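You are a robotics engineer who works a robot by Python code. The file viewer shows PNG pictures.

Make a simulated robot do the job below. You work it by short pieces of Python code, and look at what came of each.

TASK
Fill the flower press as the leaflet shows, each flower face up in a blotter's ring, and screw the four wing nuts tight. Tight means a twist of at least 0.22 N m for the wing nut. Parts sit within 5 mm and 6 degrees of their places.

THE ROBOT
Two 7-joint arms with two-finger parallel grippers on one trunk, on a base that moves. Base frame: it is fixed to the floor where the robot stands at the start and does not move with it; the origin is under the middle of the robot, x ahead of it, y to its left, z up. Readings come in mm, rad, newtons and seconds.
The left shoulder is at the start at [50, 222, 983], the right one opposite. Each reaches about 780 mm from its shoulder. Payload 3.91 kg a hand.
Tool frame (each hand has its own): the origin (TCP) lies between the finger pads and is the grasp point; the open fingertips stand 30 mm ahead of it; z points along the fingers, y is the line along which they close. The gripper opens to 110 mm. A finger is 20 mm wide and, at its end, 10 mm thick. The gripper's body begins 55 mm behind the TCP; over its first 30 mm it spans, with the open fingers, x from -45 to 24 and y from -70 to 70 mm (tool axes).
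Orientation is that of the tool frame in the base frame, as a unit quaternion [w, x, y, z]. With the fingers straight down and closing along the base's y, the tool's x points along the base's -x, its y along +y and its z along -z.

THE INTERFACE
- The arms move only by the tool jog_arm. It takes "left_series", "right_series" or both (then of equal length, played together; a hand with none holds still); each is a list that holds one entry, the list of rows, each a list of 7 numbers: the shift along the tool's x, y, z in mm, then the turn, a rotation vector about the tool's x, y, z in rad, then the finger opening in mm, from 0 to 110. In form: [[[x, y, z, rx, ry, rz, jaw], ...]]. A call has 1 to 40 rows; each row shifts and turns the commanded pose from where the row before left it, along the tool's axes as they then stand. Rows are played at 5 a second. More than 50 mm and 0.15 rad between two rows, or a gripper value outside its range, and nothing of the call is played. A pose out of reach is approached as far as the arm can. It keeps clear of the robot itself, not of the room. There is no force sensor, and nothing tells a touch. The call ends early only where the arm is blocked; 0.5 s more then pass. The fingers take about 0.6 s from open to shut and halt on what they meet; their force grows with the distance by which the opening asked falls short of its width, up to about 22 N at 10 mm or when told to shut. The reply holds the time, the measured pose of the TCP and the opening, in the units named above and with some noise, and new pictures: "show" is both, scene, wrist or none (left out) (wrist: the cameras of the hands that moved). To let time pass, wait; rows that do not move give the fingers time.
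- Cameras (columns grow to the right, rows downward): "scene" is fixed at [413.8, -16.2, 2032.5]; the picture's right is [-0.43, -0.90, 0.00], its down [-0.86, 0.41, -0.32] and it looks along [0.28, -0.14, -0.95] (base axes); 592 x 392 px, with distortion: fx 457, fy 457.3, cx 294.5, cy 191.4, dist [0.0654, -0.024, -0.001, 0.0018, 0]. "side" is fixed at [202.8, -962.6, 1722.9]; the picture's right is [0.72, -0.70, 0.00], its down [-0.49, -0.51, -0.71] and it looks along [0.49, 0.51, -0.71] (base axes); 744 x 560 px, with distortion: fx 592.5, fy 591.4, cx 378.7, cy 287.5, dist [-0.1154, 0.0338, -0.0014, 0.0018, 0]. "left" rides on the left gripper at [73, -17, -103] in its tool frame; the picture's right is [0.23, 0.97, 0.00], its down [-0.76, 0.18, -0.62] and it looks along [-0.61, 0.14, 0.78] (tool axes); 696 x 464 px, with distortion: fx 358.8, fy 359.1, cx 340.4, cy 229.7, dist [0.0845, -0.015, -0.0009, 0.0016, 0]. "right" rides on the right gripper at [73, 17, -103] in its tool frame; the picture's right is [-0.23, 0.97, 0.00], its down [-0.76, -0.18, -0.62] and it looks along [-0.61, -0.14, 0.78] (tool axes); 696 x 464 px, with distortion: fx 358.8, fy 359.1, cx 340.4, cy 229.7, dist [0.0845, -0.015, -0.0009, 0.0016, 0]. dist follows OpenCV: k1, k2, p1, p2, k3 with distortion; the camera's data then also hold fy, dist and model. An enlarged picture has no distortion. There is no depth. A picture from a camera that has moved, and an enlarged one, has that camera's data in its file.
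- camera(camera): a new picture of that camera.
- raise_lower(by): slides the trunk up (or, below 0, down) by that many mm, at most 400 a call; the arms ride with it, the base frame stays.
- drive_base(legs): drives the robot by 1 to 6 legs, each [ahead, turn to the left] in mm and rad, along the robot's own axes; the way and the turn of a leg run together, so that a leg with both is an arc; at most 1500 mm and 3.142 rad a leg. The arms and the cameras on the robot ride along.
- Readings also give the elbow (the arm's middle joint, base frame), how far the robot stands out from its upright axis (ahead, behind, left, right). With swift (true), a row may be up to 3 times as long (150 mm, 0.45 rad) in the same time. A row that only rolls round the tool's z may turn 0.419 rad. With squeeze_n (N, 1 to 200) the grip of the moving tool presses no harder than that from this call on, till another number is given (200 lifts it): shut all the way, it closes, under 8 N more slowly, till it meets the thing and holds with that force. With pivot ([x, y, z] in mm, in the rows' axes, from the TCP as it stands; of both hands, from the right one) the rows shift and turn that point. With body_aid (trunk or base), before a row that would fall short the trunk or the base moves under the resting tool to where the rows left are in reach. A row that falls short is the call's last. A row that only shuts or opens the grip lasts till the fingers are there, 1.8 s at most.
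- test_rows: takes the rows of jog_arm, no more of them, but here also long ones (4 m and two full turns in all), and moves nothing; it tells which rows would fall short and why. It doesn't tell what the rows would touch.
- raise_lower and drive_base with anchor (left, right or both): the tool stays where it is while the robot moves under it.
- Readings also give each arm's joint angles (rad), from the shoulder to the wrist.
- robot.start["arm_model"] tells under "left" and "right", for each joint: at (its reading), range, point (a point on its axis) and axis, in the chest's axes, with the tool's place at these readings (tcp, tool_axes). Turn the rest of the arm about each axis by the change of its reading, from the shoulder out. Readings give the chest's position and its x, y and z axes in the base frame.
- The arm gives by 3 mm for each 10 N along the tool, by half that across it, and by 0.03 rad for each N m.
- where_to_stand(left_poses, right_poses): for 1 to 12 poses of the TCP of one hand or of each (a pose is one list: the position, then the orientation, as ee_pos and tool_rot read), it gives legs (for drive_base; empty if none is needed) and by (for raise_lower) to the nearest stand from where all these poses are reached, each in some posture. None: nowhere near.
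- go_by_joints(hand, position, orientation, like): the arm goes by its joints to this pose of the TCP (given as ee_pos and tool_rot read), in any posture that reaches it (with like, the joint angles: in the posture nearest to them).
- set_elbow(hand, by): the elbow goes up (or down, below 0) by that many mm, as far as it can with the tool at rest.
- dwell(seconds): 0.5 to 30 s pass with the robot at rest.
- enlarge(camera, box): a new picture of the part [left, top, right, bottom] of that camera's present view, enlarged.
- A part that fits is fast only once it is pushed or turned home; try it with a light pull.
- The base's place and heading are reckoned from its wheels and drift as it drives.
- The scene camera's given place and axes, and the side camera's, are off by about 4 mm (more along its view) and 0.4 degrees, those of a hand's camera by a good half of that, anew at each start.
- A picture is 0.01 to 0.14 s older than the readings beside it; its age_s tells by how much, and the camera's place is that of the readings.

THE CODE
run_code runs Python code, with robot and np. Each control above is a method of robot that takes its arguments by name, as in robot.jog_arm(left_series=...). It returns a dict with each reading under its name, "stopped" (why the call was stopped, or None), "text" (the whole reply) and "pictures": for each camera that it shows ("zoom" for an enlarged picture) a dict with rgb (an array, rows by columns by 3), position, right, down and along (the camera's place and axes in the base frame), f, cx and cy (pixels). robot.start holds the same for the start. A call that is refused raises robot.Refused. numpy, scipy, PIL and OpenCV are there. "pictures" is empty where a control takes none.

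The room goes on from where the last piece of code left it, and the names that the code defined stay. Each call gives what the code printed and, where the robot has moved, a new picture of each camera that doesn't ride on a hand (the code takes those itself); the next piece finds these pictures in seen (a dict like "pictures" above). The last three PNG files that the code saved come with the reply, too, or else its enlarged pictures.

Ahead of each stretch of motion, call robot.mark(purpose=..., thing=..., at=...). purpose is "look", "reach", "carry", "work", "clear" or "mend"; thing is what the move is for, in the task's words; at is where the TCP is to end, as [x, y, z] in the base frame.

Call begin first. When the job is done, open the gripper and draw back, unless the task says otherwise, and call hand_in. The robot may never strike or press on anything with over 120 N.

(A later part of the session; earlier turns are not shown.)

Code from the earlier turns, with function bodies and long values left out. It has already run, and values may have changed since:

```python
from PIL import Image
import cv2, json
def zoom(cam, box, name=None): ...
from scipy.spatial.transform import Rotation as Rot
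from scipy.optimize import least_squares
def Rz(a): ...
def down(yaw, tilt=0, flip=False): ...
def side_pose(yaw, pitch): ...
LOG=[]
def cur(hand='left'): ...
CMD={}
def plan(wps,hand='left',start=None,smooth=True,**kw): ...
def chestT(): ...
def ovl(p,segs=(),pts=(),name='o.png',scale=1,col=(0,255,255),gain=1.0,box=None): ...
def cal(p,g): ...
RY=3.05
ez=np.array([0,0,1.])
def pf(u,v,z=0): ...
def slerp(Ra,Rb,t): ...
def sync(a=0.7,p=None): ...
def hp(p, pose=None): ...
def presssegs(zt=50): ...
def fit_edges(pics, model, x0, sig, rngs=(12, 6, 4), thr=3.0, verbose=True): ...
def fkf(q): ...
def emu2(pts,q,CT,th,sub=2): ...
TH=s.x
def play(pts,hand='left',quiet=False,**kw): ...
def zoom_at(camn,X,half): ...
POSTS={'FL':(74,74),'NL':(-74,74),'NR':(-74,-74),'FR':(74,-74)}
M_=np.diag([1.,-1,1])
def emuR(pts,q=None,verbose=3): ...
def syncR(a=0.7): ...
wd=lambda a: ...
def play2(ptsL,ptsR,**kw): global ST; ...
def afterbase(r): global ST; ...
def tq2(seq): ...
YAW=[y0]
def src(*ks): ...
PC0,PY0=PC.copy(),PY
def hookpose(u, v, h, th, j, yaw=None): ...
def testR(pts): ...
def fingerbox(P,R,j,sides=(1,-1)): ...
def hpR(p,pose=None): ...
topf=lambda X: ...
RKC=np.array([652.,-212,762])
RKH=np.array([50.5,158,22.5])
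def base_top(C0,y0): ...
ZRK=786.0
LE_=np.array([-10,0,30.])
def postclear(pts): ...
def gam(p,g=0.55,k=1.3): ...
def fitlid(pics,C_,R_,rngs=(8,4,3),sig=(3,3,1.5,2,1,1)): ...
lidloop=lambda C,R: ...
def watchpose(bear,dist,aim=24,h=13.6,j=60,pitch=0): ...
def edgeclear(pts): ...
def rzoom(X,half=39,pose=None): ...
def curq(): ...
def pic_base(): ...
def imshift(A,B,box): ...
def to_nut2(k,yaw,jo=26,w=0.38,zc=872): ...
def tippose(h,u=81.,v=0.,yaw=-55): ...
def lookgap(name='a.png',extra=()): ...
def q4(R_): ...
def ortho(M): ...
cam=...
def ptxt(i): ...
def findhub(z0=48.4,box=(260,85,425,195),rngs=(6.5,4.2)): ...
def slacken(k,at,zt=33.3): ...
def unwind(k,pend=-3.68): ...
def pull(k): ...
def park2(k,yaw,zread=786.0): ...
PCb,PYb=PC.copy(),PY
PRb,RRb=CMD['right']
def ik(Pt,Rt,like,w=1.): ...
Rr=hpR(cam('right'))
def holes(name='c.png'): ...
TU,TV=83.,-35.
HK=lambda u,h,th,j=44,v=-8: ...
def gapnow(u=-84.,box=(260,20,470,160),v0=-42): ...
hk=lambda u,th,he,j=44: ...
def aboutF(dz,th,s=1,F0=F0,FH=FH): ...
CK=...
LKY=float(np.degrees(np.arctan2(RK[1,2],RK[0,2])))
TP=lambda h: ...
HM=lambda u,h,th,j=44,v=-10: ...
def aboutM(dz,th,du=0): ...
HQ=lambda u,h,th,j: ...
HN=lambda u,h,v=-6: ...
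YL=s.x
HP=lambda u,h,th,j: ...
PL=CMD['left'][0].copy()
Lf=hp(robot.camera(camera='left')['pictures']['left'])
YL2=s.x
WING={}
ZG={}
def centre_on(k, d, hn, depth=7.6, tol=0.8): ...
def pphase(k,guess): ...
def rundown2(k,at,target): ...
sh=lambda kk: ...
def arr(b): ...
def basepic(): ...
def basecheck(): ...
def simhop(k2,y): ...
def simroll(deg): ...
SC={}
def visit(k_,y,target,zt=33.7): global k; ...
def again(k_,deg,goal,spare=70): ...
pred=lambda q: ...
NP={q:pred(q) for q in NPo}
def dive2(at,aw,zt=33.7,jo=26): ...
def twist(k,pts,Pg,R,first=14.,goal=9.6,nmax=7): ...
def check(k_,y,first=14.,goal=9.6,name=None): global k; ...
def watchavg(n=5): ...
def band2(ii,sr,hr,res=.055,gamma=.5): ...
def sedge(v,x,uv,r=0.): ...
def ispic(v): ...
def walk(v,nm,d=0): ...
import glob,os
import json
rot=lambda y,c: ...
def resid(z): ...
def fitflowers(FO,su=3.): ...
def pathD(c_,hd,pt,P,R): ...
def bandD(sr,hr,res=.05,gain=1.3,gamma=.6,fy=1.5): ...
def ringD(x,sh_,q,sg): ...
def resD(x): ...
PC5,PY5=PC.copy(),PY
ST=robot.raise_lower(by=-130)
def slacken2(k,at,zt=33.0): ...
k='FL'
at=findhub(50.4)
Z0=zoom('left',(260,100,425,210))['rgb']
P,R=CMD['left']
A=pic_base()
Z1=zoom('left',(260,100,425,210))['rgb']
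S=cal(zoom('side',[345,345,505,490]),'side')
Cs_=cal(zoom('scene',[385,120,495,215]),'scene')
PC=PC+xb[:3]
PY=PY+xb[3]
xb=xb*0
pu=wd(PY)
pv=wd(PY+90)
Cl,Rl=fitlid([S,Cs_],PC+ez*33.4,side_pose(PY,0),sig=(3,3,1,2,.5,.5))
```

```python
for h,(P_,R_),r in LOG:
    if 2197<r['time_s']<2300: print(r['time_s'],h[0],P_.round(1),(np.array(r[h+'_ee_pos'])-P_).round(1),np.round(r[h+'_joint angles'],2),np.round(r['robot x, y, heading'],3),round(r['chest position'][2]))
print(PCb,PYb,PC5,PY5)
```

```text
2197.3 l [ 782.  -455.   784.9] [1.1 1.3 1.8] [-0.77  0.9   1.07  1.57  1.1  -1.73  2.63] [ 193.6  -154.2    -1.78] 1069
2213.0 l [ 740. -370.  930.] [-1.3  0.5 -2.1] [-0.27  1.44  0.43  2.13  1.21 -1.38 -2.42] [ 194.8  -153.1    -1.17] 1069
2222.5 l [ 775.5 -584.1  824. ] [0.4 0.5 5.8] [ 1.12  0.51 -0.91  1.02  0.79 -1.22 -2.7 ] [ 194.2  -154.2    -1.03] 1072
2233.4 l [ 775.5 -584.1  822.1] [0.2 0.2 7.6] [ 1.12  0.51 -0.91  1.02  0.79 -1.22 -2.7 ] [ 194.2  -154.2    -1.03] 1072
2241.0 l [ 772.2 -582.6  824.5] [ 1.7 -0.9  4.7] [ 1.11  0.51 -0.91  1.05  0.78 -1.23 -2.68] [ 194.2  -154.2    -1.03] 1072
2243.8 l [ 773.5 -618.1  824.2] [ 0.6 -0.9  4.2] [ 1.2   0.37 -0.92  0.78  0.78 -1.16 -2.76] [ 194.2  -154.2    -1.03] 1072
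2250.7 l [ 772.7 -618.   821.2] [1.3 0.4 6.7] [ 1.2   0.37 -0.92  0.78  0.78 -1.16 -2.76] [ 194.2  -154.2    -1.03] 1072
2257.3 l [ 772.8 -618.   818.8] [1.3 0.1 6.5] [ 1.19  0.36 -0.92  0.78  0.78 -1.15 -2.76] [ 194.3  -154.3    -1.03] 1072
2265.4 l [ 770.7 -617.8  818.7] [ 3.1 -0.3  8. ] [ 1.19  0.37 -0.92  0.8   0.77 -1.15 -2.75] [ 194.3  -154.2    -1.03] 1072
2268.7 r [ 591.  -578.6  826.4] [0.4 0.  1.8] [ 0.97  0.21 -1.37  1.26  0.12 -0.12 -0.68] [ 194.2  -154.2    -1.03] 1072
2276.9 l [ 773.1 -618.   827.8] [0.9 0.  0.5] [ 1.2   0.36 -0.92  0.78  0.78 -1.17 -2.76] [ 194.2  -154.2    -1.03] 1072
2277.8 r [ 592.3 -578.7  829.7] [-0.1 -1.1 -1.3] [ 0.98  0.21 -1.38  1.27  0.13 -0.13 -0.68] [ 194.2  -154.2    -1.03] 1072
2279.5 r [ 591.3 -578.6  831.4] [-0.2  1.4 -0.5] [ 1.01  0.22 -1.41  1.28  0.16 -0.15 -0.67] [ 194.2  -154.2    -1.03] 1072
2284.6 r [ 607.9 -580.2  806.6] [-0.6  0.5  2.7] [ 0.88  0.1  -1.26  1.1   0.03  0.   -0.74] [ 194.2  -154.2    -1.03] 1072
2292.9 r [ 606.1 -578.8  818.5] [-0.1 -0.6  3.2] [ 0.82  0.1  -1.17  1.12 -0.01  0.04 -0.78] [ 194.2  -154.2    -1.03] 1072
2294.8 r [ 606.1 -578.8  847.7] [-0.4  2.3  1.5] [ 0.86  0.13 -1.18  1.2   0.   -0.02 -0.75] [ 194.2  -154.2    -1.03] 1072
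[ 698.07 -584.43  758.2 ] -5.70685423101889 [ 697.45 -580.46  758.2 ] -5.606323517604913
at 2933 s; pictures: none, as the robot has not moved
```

```python
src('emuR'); print(ST['robot x, y, heading'])
P,R=CMD['left']; y0=YAW[0]; z=lambda q,h:np.array([q[0],q[1],h])
for TV_ in(-10,-25):
    Pw,Rw,_=tippose(38.4+55,82,TV_); first=[(P,R,18),(P+ez*16,R,20)]; P1=first[-1][0]; d=(Pw-P1)*[1,1,0]
    ys=[y0+(-55-y0)*f for f in(.12,.32,.56,.8,1)]; ls=[0,0,6,18,30]
    wps=[(w_,down(y_,l_,True),j_) for w_,y_,l_,j_ in zip([z(P1,838),z(P1+d*.12,870),z(P1+d*.45,890),z(P1+d*.82,892),Pw],ys,ls,(20,16,10,4,0))]
    ptsL=first+plan(wps,start=first[-1],v=42,w=.38,acc=18); print(len(ptsL),tq2(ptsL),Pw.round(),postclear(ptsL[4:])); o=emu2(ptsL,*curq(),TH); print([x[0].round(2).tolist() for x in o[::5]],o[-1][0].round(2),o[-1][1].round())
WA=watchpose(-4,366,24,h=42,j=52); PR,RR=CMD['right']
for pitch in(0,-8,8,-14,14):
    Wm=watchpose(-10,378,22,h=34,j=52,pitch=pitch); ptsR=plan(([Wm] if pitch else [])+[WA],hand='right',v=14,acc=6); print('pitch',pitch,len(ptsR),testR(ptsR)[:60],min(edgeclear(ptsR))); o=emuR(ptsR,verbose=0); print('   ',np.round(o[-1][0],2) if isinstance(o[-1],(tuple,list)) else np.round(o[-1],2))
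```

```text
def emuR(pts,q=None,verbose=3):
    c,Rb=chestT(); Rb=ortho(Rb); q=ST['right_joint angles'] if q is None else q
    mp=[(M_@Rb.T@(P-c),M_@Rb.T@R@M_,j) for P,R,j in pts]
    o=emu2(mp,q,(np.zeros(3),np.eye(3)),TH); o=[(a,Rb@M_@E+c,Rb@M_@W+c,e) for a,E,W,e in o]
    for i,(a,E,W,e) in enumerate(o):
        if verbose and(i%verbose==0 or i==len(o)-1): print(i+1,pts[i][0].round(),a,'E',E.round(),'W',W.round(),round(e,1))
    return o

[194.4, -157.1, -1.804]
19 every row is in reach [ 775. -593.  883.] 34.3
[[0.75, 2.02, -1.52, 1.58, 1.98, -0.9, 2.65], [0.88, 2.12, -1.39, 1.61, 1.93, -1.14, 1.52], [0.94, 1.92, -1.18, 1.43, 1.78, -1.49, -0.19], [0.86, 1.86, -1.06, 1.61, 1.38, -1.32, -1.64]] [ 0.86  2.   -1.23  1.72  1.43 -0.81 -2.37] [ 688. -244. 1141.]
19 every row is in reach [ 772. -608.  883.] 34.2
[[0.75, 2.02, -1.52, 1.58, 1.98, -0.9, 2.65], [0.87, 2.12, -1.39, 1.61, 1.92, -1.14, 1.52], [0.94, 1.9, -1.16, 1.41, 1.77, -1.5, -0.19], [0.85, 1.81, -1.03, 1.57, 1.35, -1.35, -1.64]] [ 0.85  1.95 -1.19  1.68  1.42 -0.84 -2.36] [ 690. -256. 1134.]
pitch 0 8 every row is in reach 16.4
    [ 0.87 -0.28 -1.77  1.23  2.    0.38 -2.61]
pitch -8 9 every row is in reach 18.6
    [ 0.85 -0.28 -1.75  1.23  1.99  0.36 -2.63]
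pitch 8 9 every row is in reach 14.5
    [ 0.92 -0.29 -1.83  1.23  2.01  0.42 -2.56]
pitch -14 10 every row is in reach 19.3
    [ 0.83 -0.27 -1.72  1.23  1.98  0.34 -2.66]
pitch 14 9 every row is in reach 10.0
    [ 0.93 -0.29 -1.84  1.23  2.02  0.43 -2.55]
at 2933 s; pictures: scene, side
```

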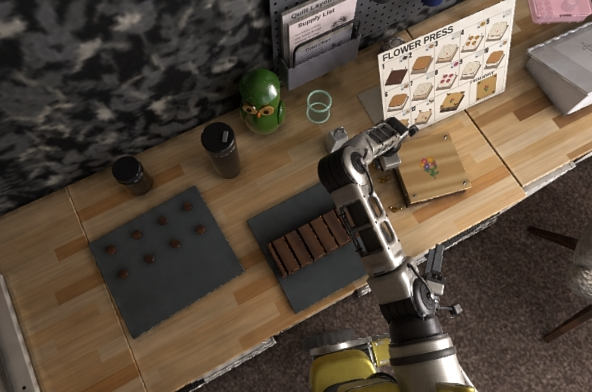

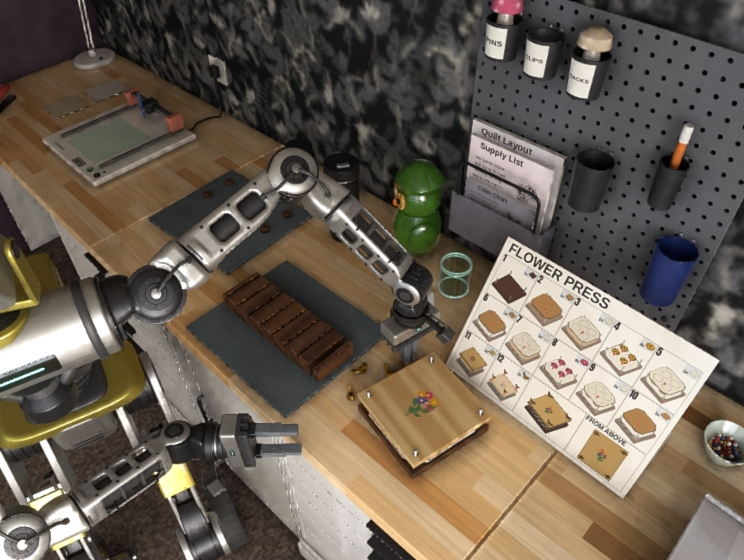

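```python
Bc=np.array([*ST['robot x, y, heading'][:2],0]); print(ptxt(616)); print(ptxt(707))
def turnpts(P_,R_,j_,ang,n=40): return [(Bc+Rz(-np.degrees(ang)*f)@(P_-Bc),Rz(-np.degrees(ang)*f)@R_,j_) for f in np.linspace(0,1,n+1)[1:]]
o=emu2(ptsL,*curq(),TH); qe=o[-1][0]; CT=curq()[1]
o2=emu2(turnpts(*ptsL[-1],0.774),qe,CT,TH); print([ (x[0].round(2).tolist(),round(x[3],1)) for x in o2[3::6]])
```

```text
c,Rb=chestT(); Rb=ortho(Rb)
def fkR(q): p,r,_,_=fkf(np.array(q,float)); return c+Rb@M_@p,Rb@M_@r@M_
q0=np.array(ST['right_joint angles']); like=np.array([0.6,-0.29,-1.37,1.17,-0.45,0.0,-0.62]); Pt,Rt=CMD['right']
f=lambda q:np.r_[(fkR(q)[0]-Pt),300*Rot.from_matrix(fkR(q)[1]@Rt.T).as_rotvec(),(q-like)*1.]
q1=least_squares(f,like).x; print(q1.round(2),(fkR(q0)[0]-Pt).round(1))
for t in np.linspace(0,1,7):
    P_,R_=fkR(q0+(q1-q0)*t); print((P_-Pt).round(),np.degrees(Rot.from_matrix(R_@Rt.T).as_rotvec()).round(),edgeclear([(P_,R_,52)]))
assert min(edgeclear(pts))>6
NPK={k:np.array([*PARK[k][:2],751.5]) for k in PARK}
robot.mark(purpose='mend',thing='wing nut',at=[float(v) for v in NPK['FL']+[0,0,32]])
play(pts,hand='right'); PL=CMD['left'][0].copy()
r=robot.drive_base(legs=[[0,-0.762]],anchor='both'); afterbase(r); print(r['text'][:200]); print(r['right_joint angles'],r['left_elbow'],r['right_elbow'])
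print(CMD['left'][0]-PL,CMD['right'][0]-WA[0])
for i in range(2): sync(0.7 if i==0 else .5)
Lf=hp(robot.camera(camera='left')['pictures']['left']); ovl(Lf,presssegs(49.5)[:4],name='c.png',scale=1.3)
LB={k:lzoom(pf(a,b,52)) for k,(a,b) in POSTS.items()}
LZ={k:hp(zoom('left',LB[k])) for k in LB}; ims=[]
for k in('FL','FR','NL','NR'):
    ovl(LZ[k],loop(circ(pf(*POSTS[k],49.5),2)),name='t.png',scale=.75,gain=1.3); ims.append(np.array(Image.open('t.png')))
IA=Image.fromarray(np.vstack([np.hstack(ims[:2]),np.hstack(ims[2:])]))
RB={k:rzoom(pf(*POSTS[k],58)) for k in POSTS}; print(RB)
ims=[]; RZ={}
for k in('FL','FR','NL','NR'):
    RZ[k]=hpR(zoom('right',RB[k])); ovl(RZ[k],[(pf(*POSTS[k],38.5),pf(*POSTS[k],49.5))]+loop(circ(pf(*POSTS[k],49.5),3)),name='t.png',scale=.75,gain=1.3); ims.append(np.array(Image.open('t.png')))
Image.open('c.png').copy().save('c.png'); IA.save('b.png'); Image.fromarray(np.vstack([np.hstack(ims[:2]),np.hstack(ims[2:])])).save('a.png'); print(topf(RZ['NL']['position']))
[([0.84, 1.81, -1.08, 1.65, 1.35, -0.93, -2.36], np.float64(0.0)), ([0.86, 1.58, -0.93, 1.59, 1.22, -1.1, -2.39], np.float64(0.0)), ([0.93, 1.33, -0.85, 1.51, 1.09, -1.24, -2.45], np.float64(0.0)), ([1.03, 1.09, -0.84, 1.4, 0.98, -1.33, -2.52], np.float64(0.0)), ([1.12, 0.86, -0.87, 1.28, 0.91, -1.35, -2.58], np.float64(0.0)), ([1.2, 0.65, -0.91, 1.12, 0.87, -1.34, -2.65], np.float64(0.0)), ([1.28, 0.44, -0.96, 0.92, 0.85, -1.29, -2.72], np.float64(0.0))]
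at 2933 s; pictures: none, as the robot has not moved
```

```python
ptsR=plan([WA],hand='right',v=12,acc=5); assert 'every' in testR(ptsR) and 'every' in tq2(ptsL)
robot.mark(purpose='mend',thing='lid',at=[float(v) for v in tippose(37,82,-25)[0]])
r=play2(ptsL,ptsR,swift=True); YAW[0]=-55.
c,Rb=chestT(); Rb=ortho(Rb)
def fkR(q): p,r,_,_=fkf(np.array(q,float)); return c+Rb@M_@p,Rb@M_@r@M_
q0=np.array(ST['right_joint angles']); like=np.array([0.6,-0.29,-1.37,1.17,-0.45,0.0,-0.62]); Pt,Rt=CMD['right']
qf=least_squares(lambda q:np.r_[(fkR(q)[0]-Pt),300*Rot.from_matrix(fkR(q)[1]@Rt.T).as_rotvec(),(q-like)*1.],like).x; ec=[edgeclear([(*fkR(q0+(qf-q0)*t),52)])[0] for t in np.linspace(0,1,9)]; print(q0,qf.round(2),ec,[np.round(fkR(q0+(qf-q0)*t)[0]-Pt).tolist() for t in(.25,.5,.75)])
assert min(ec)>15
ST=robot.go_by_joints(hand='right',position=[float(v) for v in Pt],orientation=q4(Rt),like=[float(v) for v in qf]); print(ST['stopped'],ST['time_s'],ST['right_joint angles'],cur('right')[0]-Pt); assert abs(ST['right_joint angles'][4])<1.2 and ST['left_joint angles'][0]>.4
PL,RL=CMD['left']; PRb,RRb=CMD['right']
r=robot.drive_base(legs=[[0,0.774]],anchor='both'); afterbase(r); print(r['right_joint angles'],r['left_elbow'],r['right_elbow'],CMD['left'][0]-PL,CMD['right'][0]-PRb)
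sync(1.0)
for i in range(2): syncR(.5)
Lf=hp(cam('left')); ovl(Lf,presssegs(49.5)[:4]+lidloop(Cl,Rl),name='a.png',scale=1.4)
Rr=hpR(cam('right')); ovl(Rr,presssegs(49.5)+lidloop(Cl,Rl),name='b.png',scale=1.4,gain=1.2)
```

```text
left 2937.3 [ 770.2 -607.4  881.8] [-1.8   0.36 -0.78] [0.07 0.08 0.17] 0.0 [0.969, 1.93, -1.274, 1.686, 1.367, -0.876, -2.351]
right 2937.3 [ 456.8 -532.3  819.7] [-2.49  0.26  2.5 ] [0.1  0.15 0.05] 52.6 [0.836, -0.267, -1.737, 1.232, 1.977, 0.347, -2.641]
[ 0.84 -0.27 -1.74  1.23  1.98  0.35 -2.64] [ 0.5  -0.28 -1.35  1.22 -0.49 -0.05 -0.65] [43.8, 57.8, 57.5, 56.6, 55.8, 55.3, 52.8, 46.3, 42.0] [[12.0, 24.0, 26.0], [17.0, 35.0, 27.0], [15.0, 26.0, 14.0]]
Traceback (most recent call last):
  File "code786", line 9, in <module>
    ST=robot.go_by_joints(hand='right',position=[float(v) for v in Pt],orientation=q4(Rt),like=[float(v) for v in qf]); print(ST['stopped'],ST['time_s'],ST['right_joint angles'],cur('right')[0]-Pt); assert abs(ST['right_joint angles'][4])<1.2 and ST['left_joint angles'][0]>.4
Refused: it found no way there; nothing moved
at 2937 s; pictures: scene, side
```

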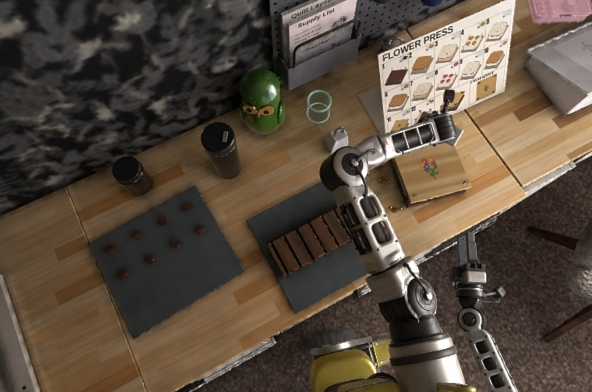

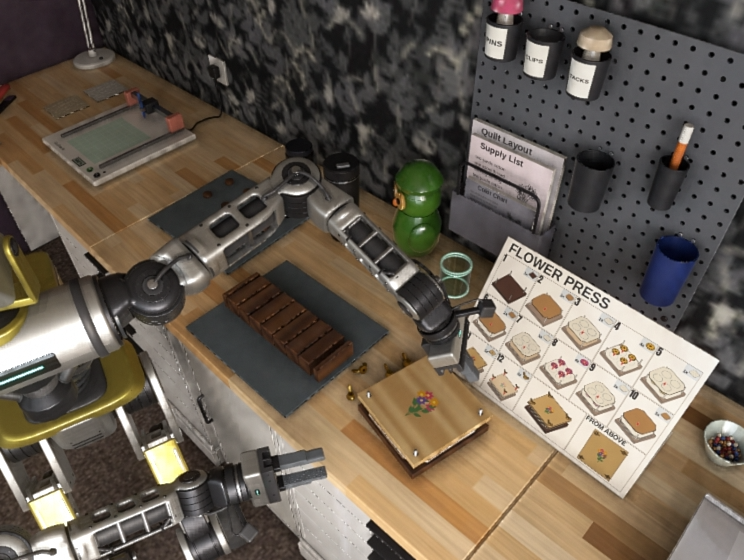

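```python
ok=False
for bear in(-1,1,3):
    WA=watchpose(bear,366,24,h=42,j=52); Pt,Rt=WA[:2]
    qf=least_squares(lambda q:np.r_[(fkR(q)[0]-Pt),300*Rot.from_matrix(fkR(q)[1]@Rt.T).as_rotvec(),(q-like)*1.],like).x; ec=[edgeclear([(*fkR(q0+(qf-q0)*t),52)])[0] for t in np.linspace(0,1,9)]; print(bear,Pt.round(),qf.round(2),min(ec)); assert min(ec)>15
    try: ST=robot.go_by_joints(hand='right',position=[float(v) for v in Pt],orientation=q4(Rt),like=[float(v) for v in qf]); ok=True; break
    except robot.Refused as ex: print(ex)
assert ok; CMD['right']=(Pt,Rt); print(ST['stopped'],ST['time_s'],ST['right_joint angles'],cur('right')[0]-Pt); assert abs(ST['right_joint angles'][4])<1.2 and ST['left_joint angles'][0]>.4
PL,RL=CMD['left']; PRb,RRb=CMD['right']
r=robot.drive_base(legs=[[0,0.774]],anchor='both'); afterbase(r); print(r['right_joint angles'],r['left_elbow'],r['right_elbow'],CMD['left'][0]-PL,CMD['right'][0]-PRb)
sync(1.0)
for i in range(2): syncR(.5)
Lf=hp(cam('left')); ovl(Lf,presssegs(49.5)[:4]+lidloop(Cl,Rl),name='a.png',scale=1.4)
Rr=hpR(cam('right')); ovl(Rr,presssegs(49.5)+lidloop(Cl,Rl),name='b.png',scale=1.4,gain=1.2)
```

```text
-1 [ 457. -545.  817.] [ 0.58 -0.28 -1.37  1.16 -0.44  0.02 -0.62] 42.4
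None 2940.9 [0.583, -0.284, -1.377, 1.157, -0.229, 0.021, -0.822] [0.16 0.47 0.4 ]
None 2948.1 [193.1, -155.3, -1.034] [194.6, -155.9, 1071.5] [768.1, -608.6, 881.5] [455.1, -546.0, 817.7] [1.33, 0.471, -1.117, 0.929, 0.963, -1.237, -2.672] 0.0
[0.119, 0.229, -0.716, 1.826, -0.476, -0.25, -0.857] [651.6, -252.7, 1014.6] [7.7, -385.8, 784.5] [-3.9  -0.84 -1.08] [-2.34 -0.83  0.5 ]
sync [-0.02 -0.32  0.24] [-0.    0.02 -0.01]
syncR [0.25 0.14 0.03] [ 0.   -0.02  0.04]
syncR [0.13 0.07 0.01] [ 0.   -0.01  0.02]
at 2948 s; pictures: scene, side, a.png, b.png
```

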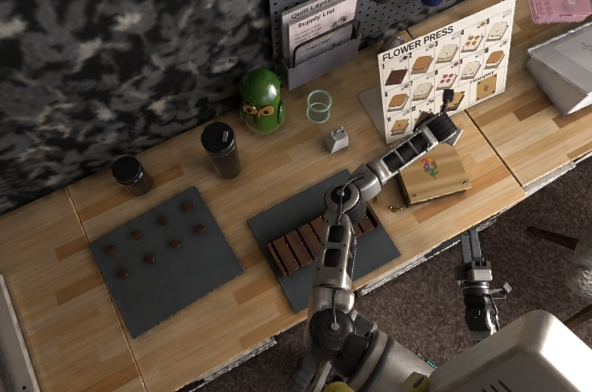

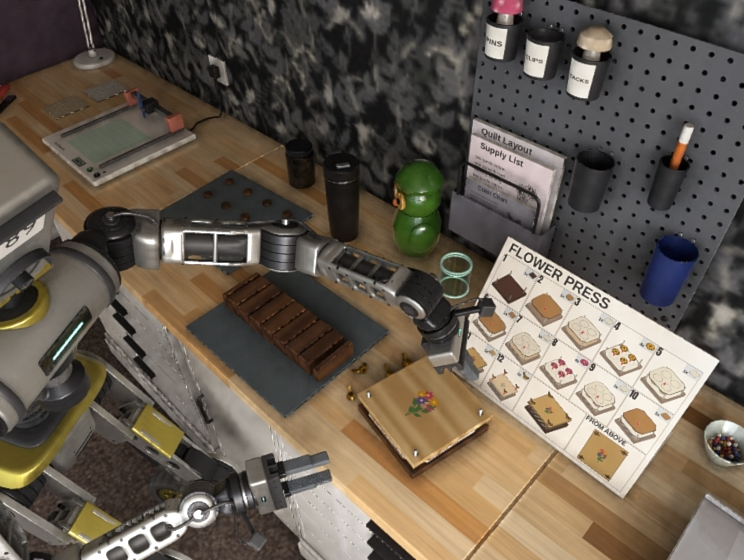

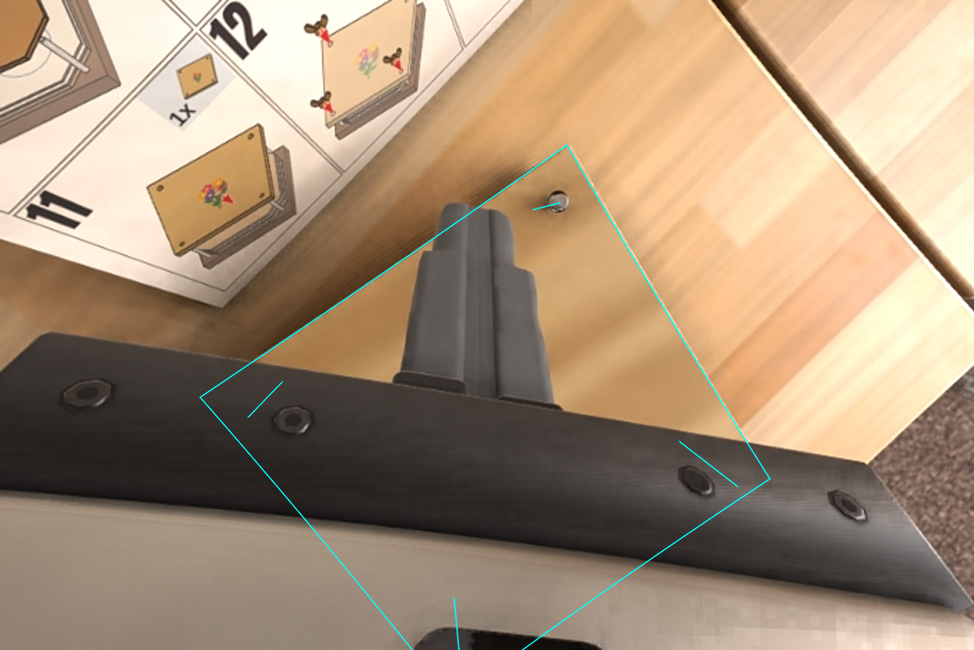

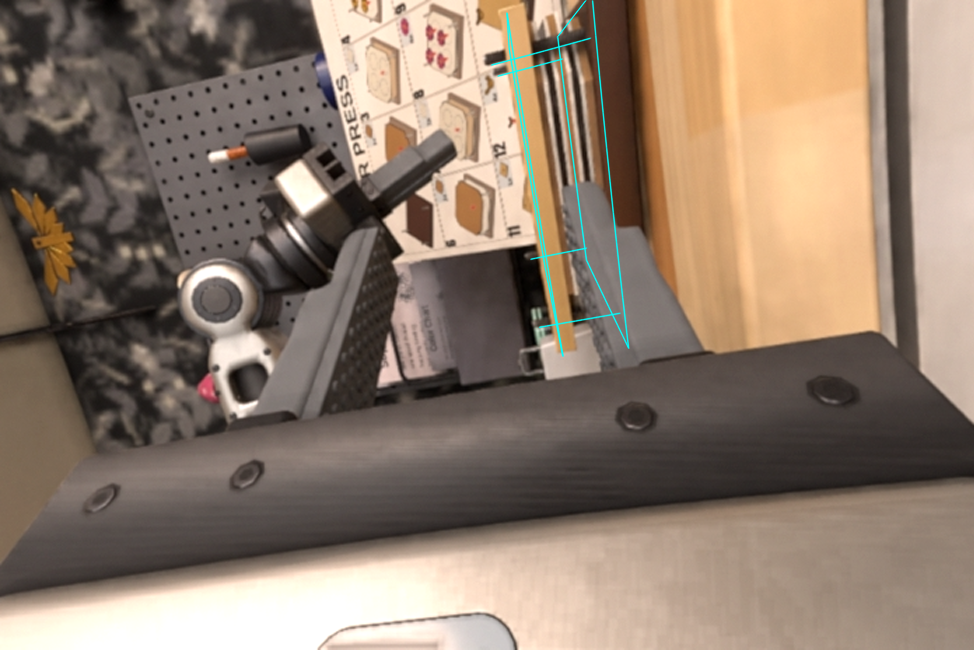

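```python
L_=[]
for n_ in range(3200,3430):
    f=f'pics/{n_}_zoom.json'
    if os.path.exists(f):
        j_=json.load(open(f)); p_=j_['position']
        if 440<p_[0]<560 and -700<p_[1]<-620 and p_[2]<900 and 850<j_['f']<1000: L_.append((n_,np.round(p_).tolist(),j_['f']))
print(L_); th=[]
for n_,_,_ in L_[:18]:
    t_=np.array(Image.fromarray(gam(dict(rgb=np.array(Image.open(f'pics/{n_}_zoom.png').convert('RGB'))),.7,1.)).rotate(-90,expand=True).resize((230,348))); cv2.putText(t_,str(n_),(3,14),0,.5,(0,0,255),1); th.append(t_)
while len(th)%6: th.append(th[0]*0)
Image.fromarray(np.vstack([np.hstack(th[i:i+6]) for i in range(0,len(th),6)])).save('a.png')
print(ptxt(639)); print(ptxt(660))
```

```text
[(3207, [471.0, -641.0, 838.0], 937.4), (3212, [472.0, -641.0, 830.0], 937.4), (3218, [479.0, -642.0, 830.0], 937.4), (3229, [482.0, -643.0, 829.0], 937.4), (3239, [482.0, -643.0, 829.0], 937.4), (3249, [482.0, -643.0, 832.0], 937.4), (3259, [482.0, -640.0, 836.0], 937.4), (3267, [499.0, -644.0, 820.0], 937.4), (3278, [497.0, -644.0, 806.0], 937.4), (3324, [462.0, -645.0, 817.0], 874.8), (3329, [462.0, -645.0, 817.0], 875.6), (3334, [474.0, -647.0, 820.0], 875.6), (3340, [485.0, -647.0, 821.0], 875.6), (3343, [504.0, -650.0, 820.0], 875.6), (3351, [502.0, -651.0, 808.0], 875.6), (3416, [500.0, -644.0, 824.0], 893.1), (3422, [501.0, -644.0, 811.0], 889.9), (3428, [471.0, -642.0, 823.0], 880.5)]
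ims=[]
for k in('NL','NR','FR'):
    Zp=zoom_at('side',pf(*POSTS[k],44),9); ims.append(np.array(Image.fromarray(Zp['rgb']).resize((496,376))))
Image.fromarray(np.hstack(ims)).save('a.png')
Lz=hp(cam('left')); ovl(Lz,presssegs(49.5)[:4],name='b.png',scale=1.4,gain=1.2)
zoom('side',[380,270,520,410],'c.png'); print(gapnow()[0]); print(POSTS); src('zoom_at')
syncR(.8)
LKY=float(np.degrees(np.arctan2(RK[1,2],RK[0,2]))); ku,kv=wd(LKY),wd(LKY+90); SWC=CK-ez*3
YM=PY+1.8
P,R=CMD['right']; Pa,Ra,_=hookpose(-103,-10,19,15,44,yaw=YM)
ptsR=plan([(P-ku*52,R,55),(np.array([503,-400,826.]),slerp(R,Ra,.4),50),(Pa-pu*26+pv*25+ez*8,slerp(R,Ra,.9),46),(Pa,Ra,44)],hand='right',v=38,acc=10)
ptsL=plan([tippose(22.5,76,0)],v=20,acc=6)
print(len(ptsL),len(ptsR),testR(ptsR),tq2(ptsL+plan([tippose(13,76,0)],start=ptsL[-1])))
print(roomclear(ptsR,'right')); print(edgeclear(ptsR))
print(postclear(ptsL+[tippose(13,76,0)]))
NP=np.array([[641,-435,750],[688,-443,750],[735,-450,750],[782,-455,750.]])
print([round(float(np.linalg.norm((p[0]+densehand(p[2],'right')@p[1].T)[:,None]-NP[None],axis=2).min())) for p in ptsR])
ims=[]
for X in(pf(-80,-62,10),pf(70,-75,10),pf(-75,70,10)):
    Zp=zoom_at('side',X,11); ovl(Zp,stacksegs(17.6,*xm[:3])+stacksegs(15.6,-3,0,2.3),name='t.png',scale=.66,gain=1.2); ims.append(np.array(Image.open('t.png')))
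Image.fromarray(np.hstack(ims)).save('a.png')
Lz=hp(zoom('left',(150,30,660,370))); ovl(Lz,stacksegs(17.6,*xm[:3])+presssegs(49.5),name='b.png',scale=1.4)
at 2948 s; pictures: a.png
```

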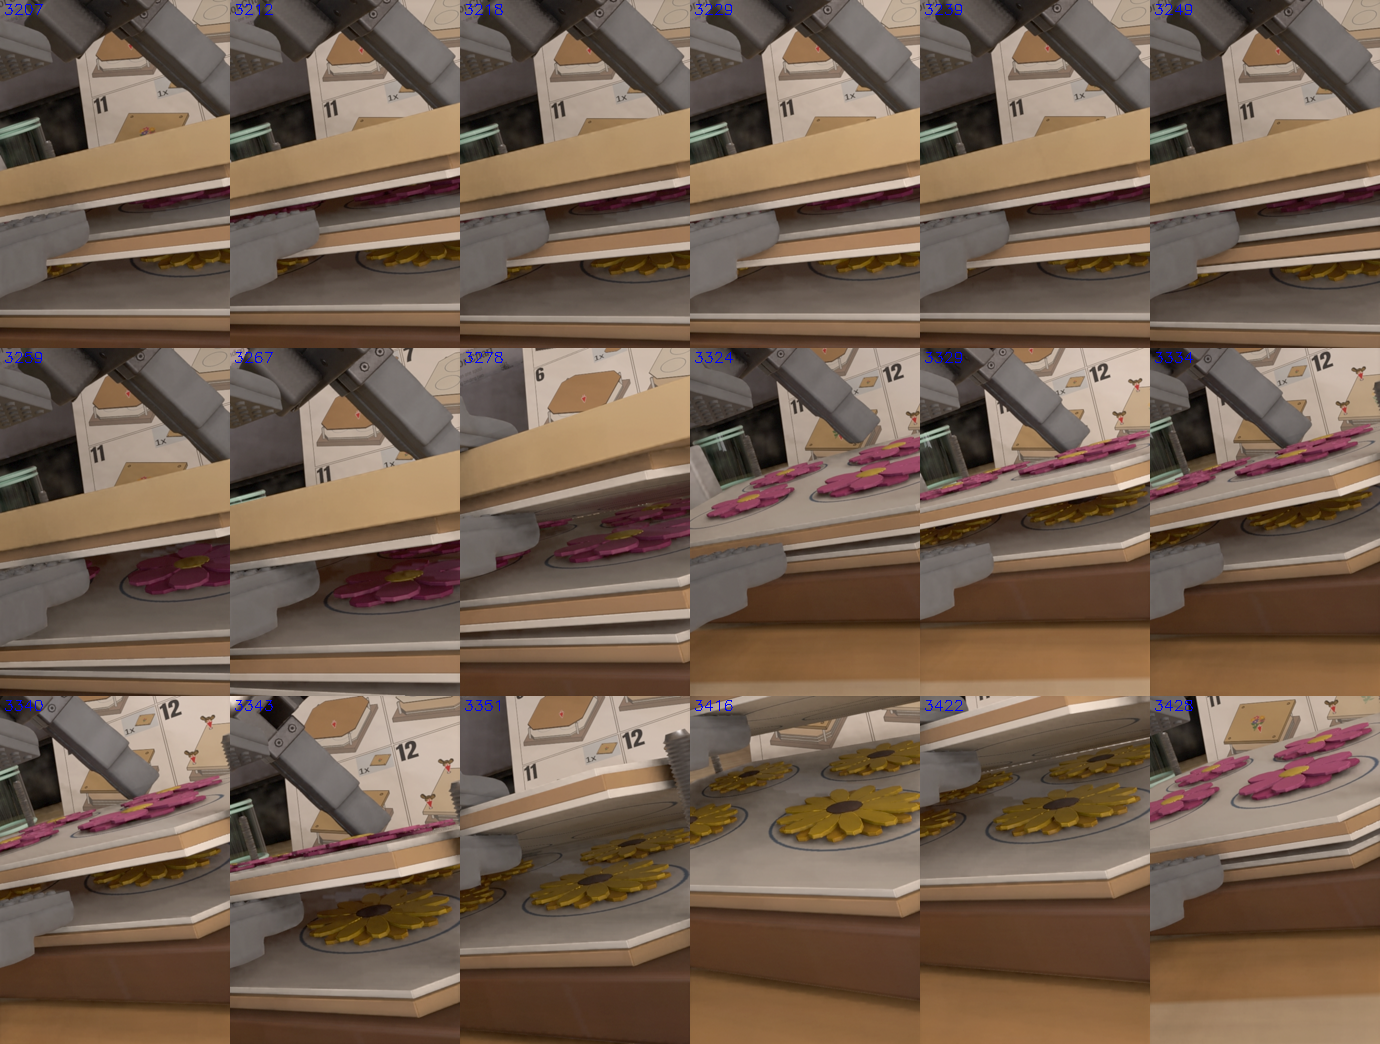

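```python
LW=hp(zoom('left',(150,60,600,360))); C2_,R2_=fitlid([LW],Cl,Rl,rngs=(10,6,4),sig=(3,3,1,1,.3,.3)); dL=Rz(-PY)@(C2_-Cl); print('lid as the left hand sees it',dL.round(1)); assert np.abs(dL).max()<3.5
TU,TV=float(82.3+dL[0]),-28.
P,R=CMD['right']; Pa,Ra,_=hookpose(-104,-8,35,8.5,44)
ptsR=plan([((P+Pa)/2-pu*10-pv*8+ez*3,slerp(R,Ra,.6),48),(Pa,Ra,44)],hand='right',v=34,acc=10)
Tp=tippose(38.4+5,TU,TV); ptsL=plan([(Tp[0]+ez*14,Tp[1],0),Tp],v=18,acc=6); ptsL=[(*CMD['left'],0)]*max(0,len(ptsR)-len(ptsL))+ptsL
print(len(ptsR),len(ptsL),testR(ptsR),tq2(ptsL+[tippose(27,TU,TV)]),edgeclear(ptsR),postclear(ptsL)); assert 'every' in testR(ptsR) and 'every' in tq2(ptsL)
play2(ptsL,ptsR)
Z=lookgap(); print(gapnow()[0])
S=cal(zoom('side',[345,335,505,490]),'side'); ovl(S,fingerbox(*CMD['right'],44)+fingerbox(*CMD['left'],0)+lidloop(Cl,Rl),name='b.png',scale=1.3); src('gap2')
```

```text
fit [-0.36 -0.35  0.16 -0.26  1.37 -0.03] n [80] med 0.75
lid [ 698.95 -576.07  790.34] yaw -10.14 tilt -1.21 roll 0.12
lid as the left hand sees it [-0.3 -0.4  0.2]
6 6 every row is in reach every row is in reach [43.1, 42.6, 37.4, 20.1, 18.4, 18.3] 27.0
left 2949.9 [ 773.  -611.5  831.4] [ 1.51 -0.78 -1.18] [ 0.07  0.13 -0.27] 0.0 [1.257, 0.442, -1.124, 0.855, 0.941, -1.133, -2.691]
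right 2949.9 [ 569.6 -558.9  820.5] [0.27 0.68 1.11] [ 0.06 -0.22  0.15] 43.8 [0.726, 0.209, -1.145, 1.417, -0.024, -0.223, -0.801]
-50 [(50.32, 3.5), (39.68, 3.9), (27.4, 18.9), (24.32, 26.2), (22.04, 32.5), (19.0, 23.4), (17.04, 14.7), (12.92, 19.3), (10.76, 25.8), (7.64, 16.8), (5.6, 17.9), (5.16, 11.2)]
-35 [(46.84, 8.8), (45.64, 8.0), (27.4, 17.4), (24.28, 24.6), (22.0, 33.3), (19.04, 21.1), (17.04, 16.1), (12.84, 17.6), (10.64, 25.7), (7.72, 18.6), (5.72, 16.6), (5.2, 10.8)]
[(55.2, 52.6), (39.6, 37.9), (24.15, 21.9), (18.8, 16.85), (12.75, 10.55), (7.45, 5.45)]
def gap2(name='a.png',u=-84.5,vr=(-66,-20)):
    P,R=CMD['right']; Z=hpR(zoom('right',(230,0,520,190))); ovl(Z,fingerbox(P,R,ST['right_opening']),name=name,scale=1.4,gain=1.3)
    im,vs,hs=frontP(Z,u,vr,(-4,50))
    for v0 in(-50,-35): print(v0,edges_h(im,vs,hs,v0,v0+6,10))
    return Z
at 2950 s; pictures: scene, side, a.png, b.png
```

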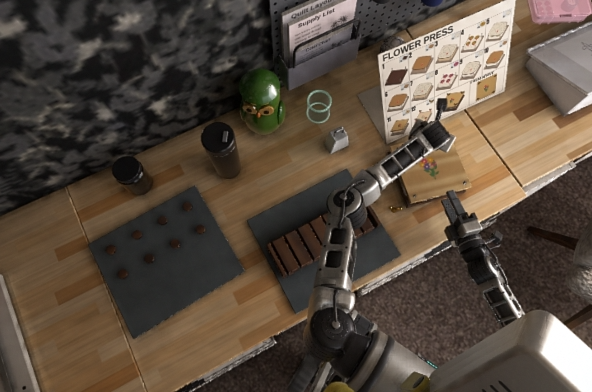

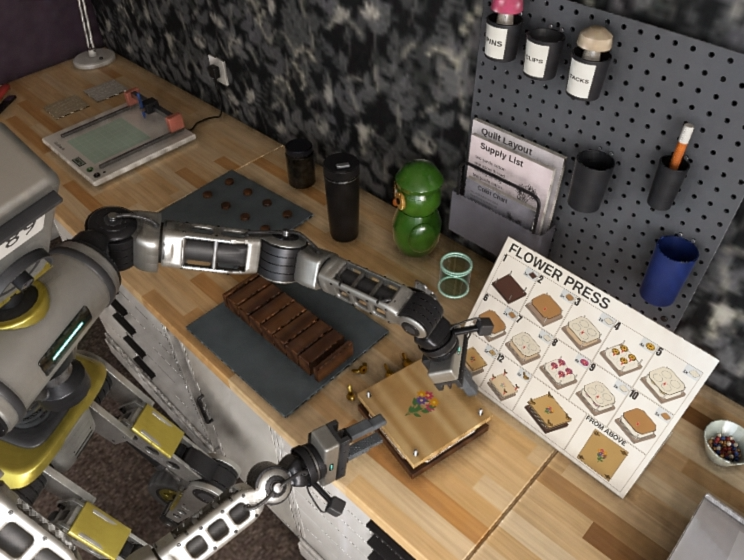

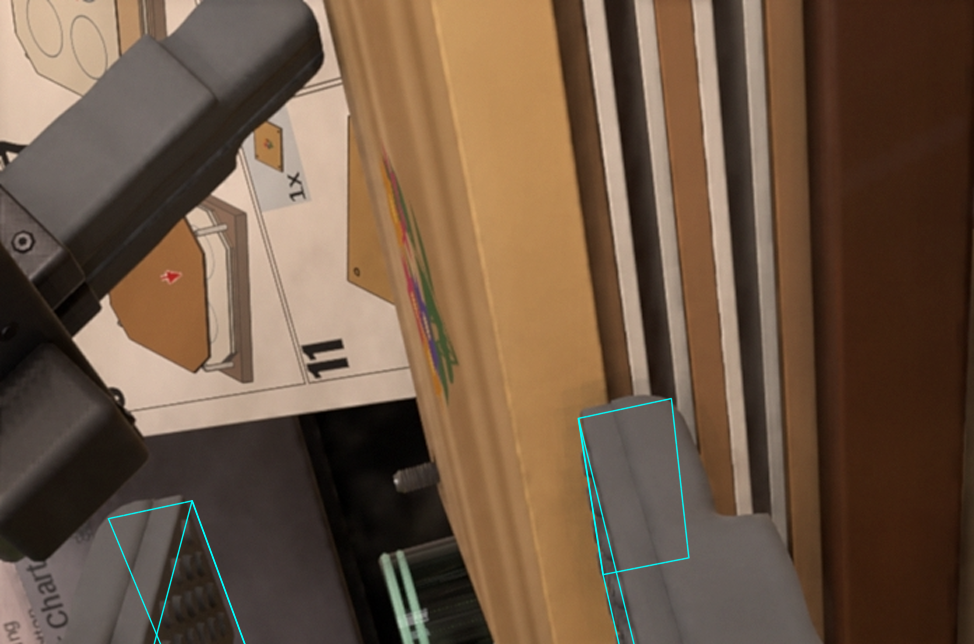

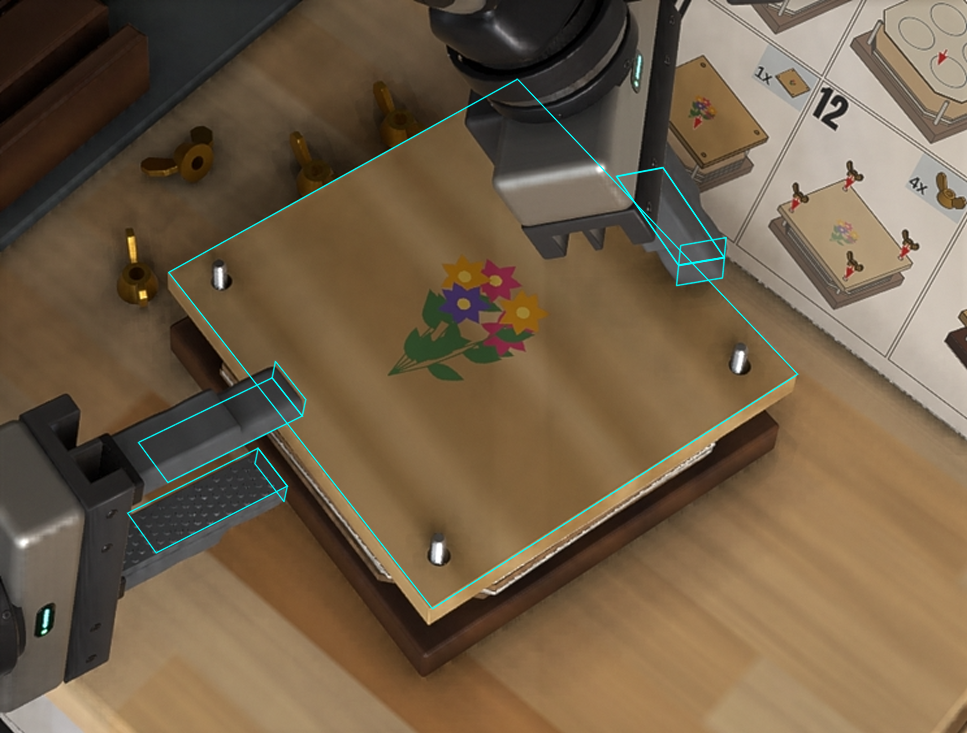

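```python
P,R=CMD['right']; CMD['right']=(P-ez*1.2,R); BP0=basepic()
robot.mark(purpose='mend',thing='lid',at=[float(v) for v in tippose(30,TU,TV)[0]])
play([tippose(h,TU+du,TV) for h,du in((41.3,0),(39.6,0),(38.2,0),(37,0),(36,0),(35.1,0),(34.3,-.1),(33.6,-.2),(33,-.4),(32.4,-.5),(31.9,-.7),(31.5,-.8))])
Z=lookgap(); basecheck(); print(gapnow()[0],gapnow(v0=-25)[0]); holes()
```

```text
t=2952.4 P [ 771.6 -609.4  827.4] dP [0.9  1.18 6.72] dR [-0.52 -0.22 -0.23] jaw 0.0 q [ 1.24  0.45 -1.12  0.86  0.93 -1.11 -2.68] elb [ 641. -252.  991.] chest z 1071.6
-50 [(35.0, 17.5), (31.48, 27.1), (29.12, 53.0), (26.76, 20.4), (25.6, 22.2), (23.32, 9.9), (23.04, 13.8), (18.2, 18.3), (16.24, 14.7), (12.12, 20.3), (9.92, 34.3), (6.0, 19.5)]
-35 [(61.36, 7.7), (60.88, 6.1), (60.6, 7.8), (35.0, 16.6), (31.48, 24.4), (29.12, 44.6), (22.96, 6.5), (18.24, 17.4), (16.28, 14.7), (12.08, 18.8), (9.88, 28.0), (6.08, 19.5)]
base shift px (np.int64(0), np.int64(0), 0.95)
[(53.5, 51.1), (49.05, 47.65), (33.0, 30.75), (24.6, 22.65), (18.55, 16.3), (5.75, 3.8)] [(53.35, 51.8), (33.15, 30.85), (24.25, 22.3), (18.15, 15.9), (5.9, 3.9)]
at 2955 s; pictures: scene, side, a.png, c.png
```

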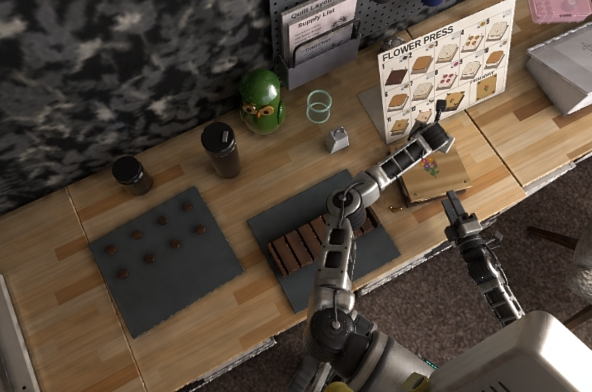

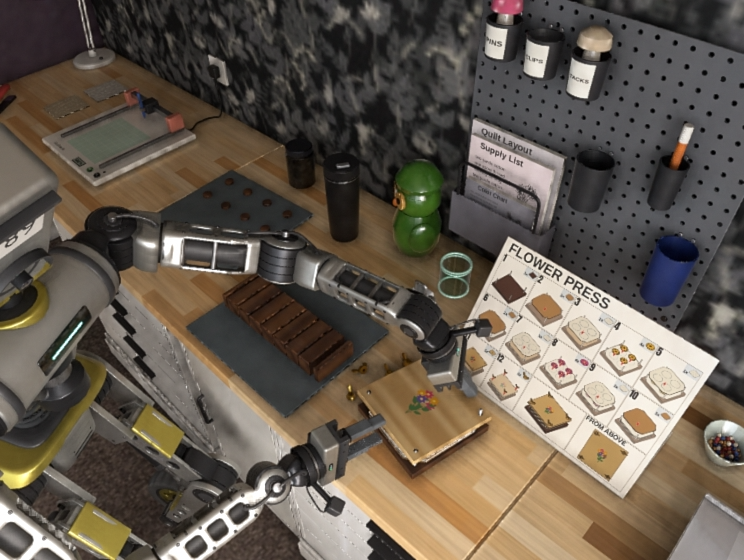

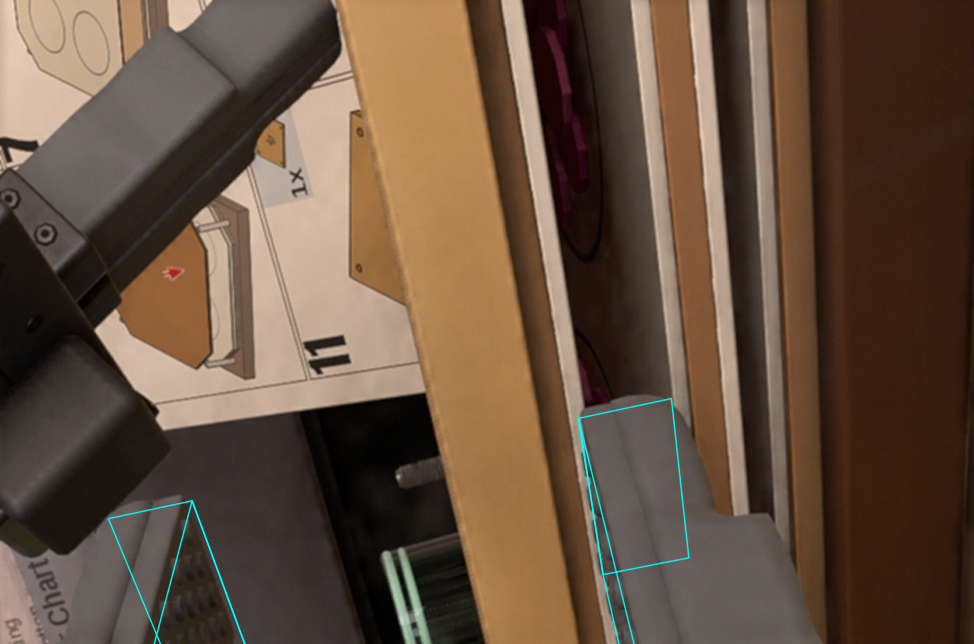

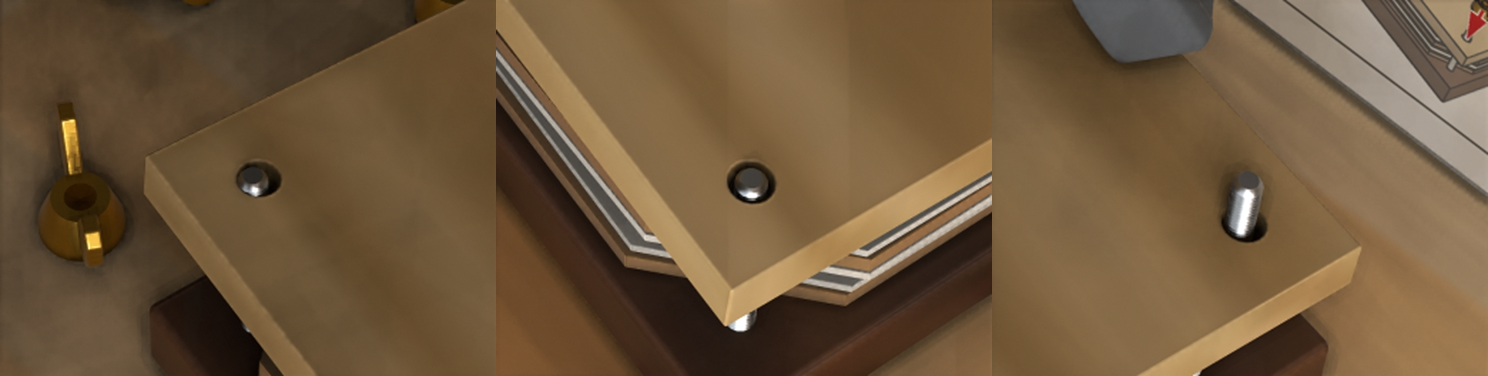

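```python
Z=lookgap(); print(gapnow()[0],gapnow(v0=-25)[0],ST['time_s']); P,R=CMD['right']; print(topf(P+R@[0,22,30]))
Z2=hpR(zoom('right',(350,85,470,165))); ovl(Z2,fingerbox(*CMD['right'],ST['right_opening']),name='b.png',scale=1.3,gain=1.5)
```

```text
-50 [(40.0, 16.8), (36.28, 24.7), (33.96, 40.7), (32.8, 13.5), (31.96, 12.6), (28.8, 27.9), (26.84, 10.5), (22.8, 18.8), (20.48, 52.5), (16.28, 12.2), (12.56, 10.0), (5.88, 14.6)]
-35 [(39.92, 14.5), (36.2, 22.1), (33.84, 43.2), (32.8, 8.2), (28.72, 25.7), (26.76, 10.1), (22.68, 17.4), (20.36, 48.5), (18.92, 8.9), (17.32, 12.4), (16.32, 8.6), (5.96, 15.9)]
[(55.55, 52.4), (36.3, 34.05), (28.85, 26.95), (22.85, 20.6), (5.7, 3.75)] [(55.7, 54.65), (36.0, 33.7), (29.05, 27.1), (22.95, 20.7), (5.85, 3.85)] 2952.4
[-104.    -8.    33.8]
at 2959 s; pictures: a.png, b.png
```

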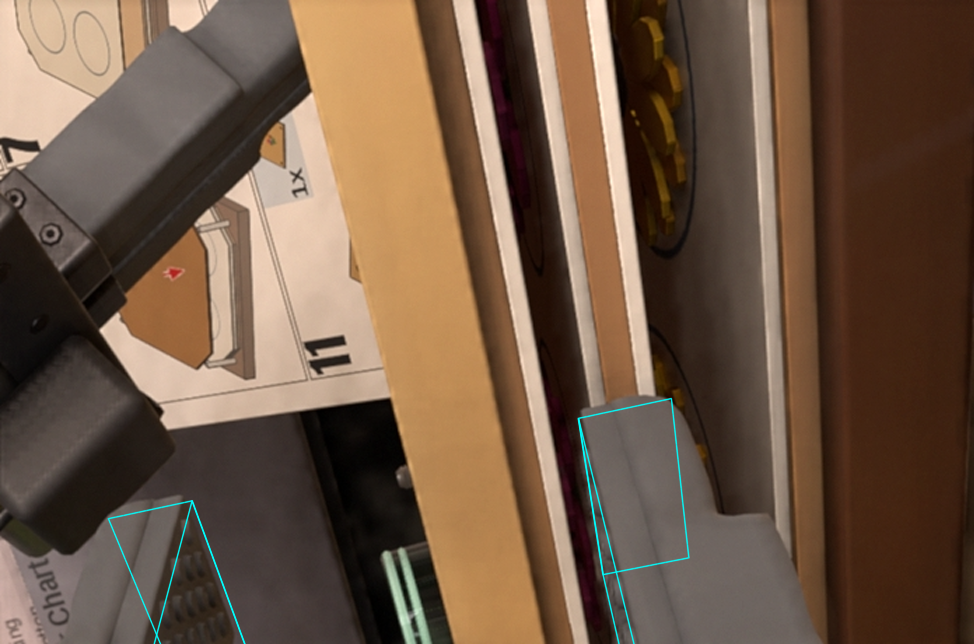

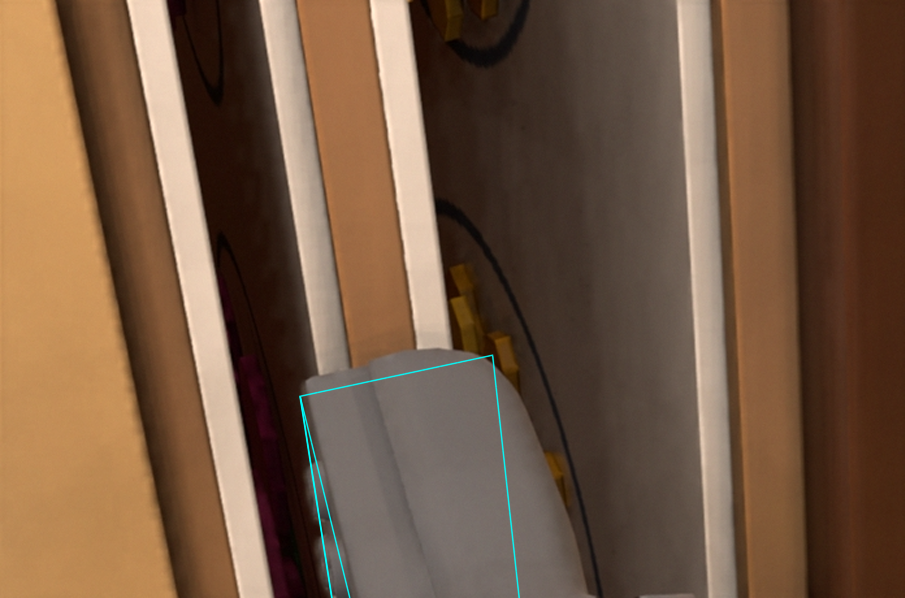

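```python
g=gapnow(v0=-25)[0]; print(g); hb=[a[1] for a in g if 31<a[0]<45][0]
ptsR=plan([HK(-96.5,hb+.3,13.5),HK(-89,hb-.9,17)],hand='right',v=6,acc=4); print(len(ptsR),testR(ptsR),edgeclear(ptsR))
play(ptsR,'right'); print(gapnow(v0=-25)[0]); Z=lookgap(); Z2=hpR(zoom('right',(350,85,470,165))); ovl(Z2,fingerbox(*CMD['right'],ST['right_opening']),name='b.png',scale=1.3,gain=1.5)
S=zoom_at('side',pf(-86,-8,35),22); ovl(S,fingerbox(*CMD['right'],ST['right_opening']),name='c.png',scale=1.2); basecheck()
```

```text
[(55.7, 52.95), (36.7, 34.4), (29.5, 27.55), (23.4, 21.15), (5.85, 3.85)]
4 every row is in reach [21.1, 25.7, 28.9, 30.6]
t=2964.9 P [ 588.6 -563.6  821.9] dP [ 0.39 -0.71  0.39] dR [-0.37  0.06  0.07] jaw 43.8 q [ 0.93  0.19 -1.33  1.37  0.19 -0.36 -0.79] elb [ 119. -538.  902.] chest z 1071.6
[(38.4, 36.1), (31.7, 29.7), (25.35, 23.1), (8.05, 6.05)]
-50 [(42.08, 15.3), (38.72, 29.2), (36.4, 43.3), (32.04, 24.9), (30.04, 14.9), (25.84, 20.4), (23.52, 40.5), (22.36, 9.1), (21.32, 9.1), (8.16, 12.6), (6.12, 19.1), (5.4, 13.3)]
-35 [(58.24, 7.6), (57.72, 5.8), (42.0, 14.7), (38.64, 26.3), (36.32, 36.2), (32.0, 22.8), (29.96, 15.7), (25.68, 19.1), (23.36, 26.6), (8.32, 13.9), (6.32, 17.5), (5.48, 13.2)]
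base shift px (np.int64(0), np.int64(0), 0.95)
at 2968 s; pictures: scene, side, a.png, b.png, c.png
```

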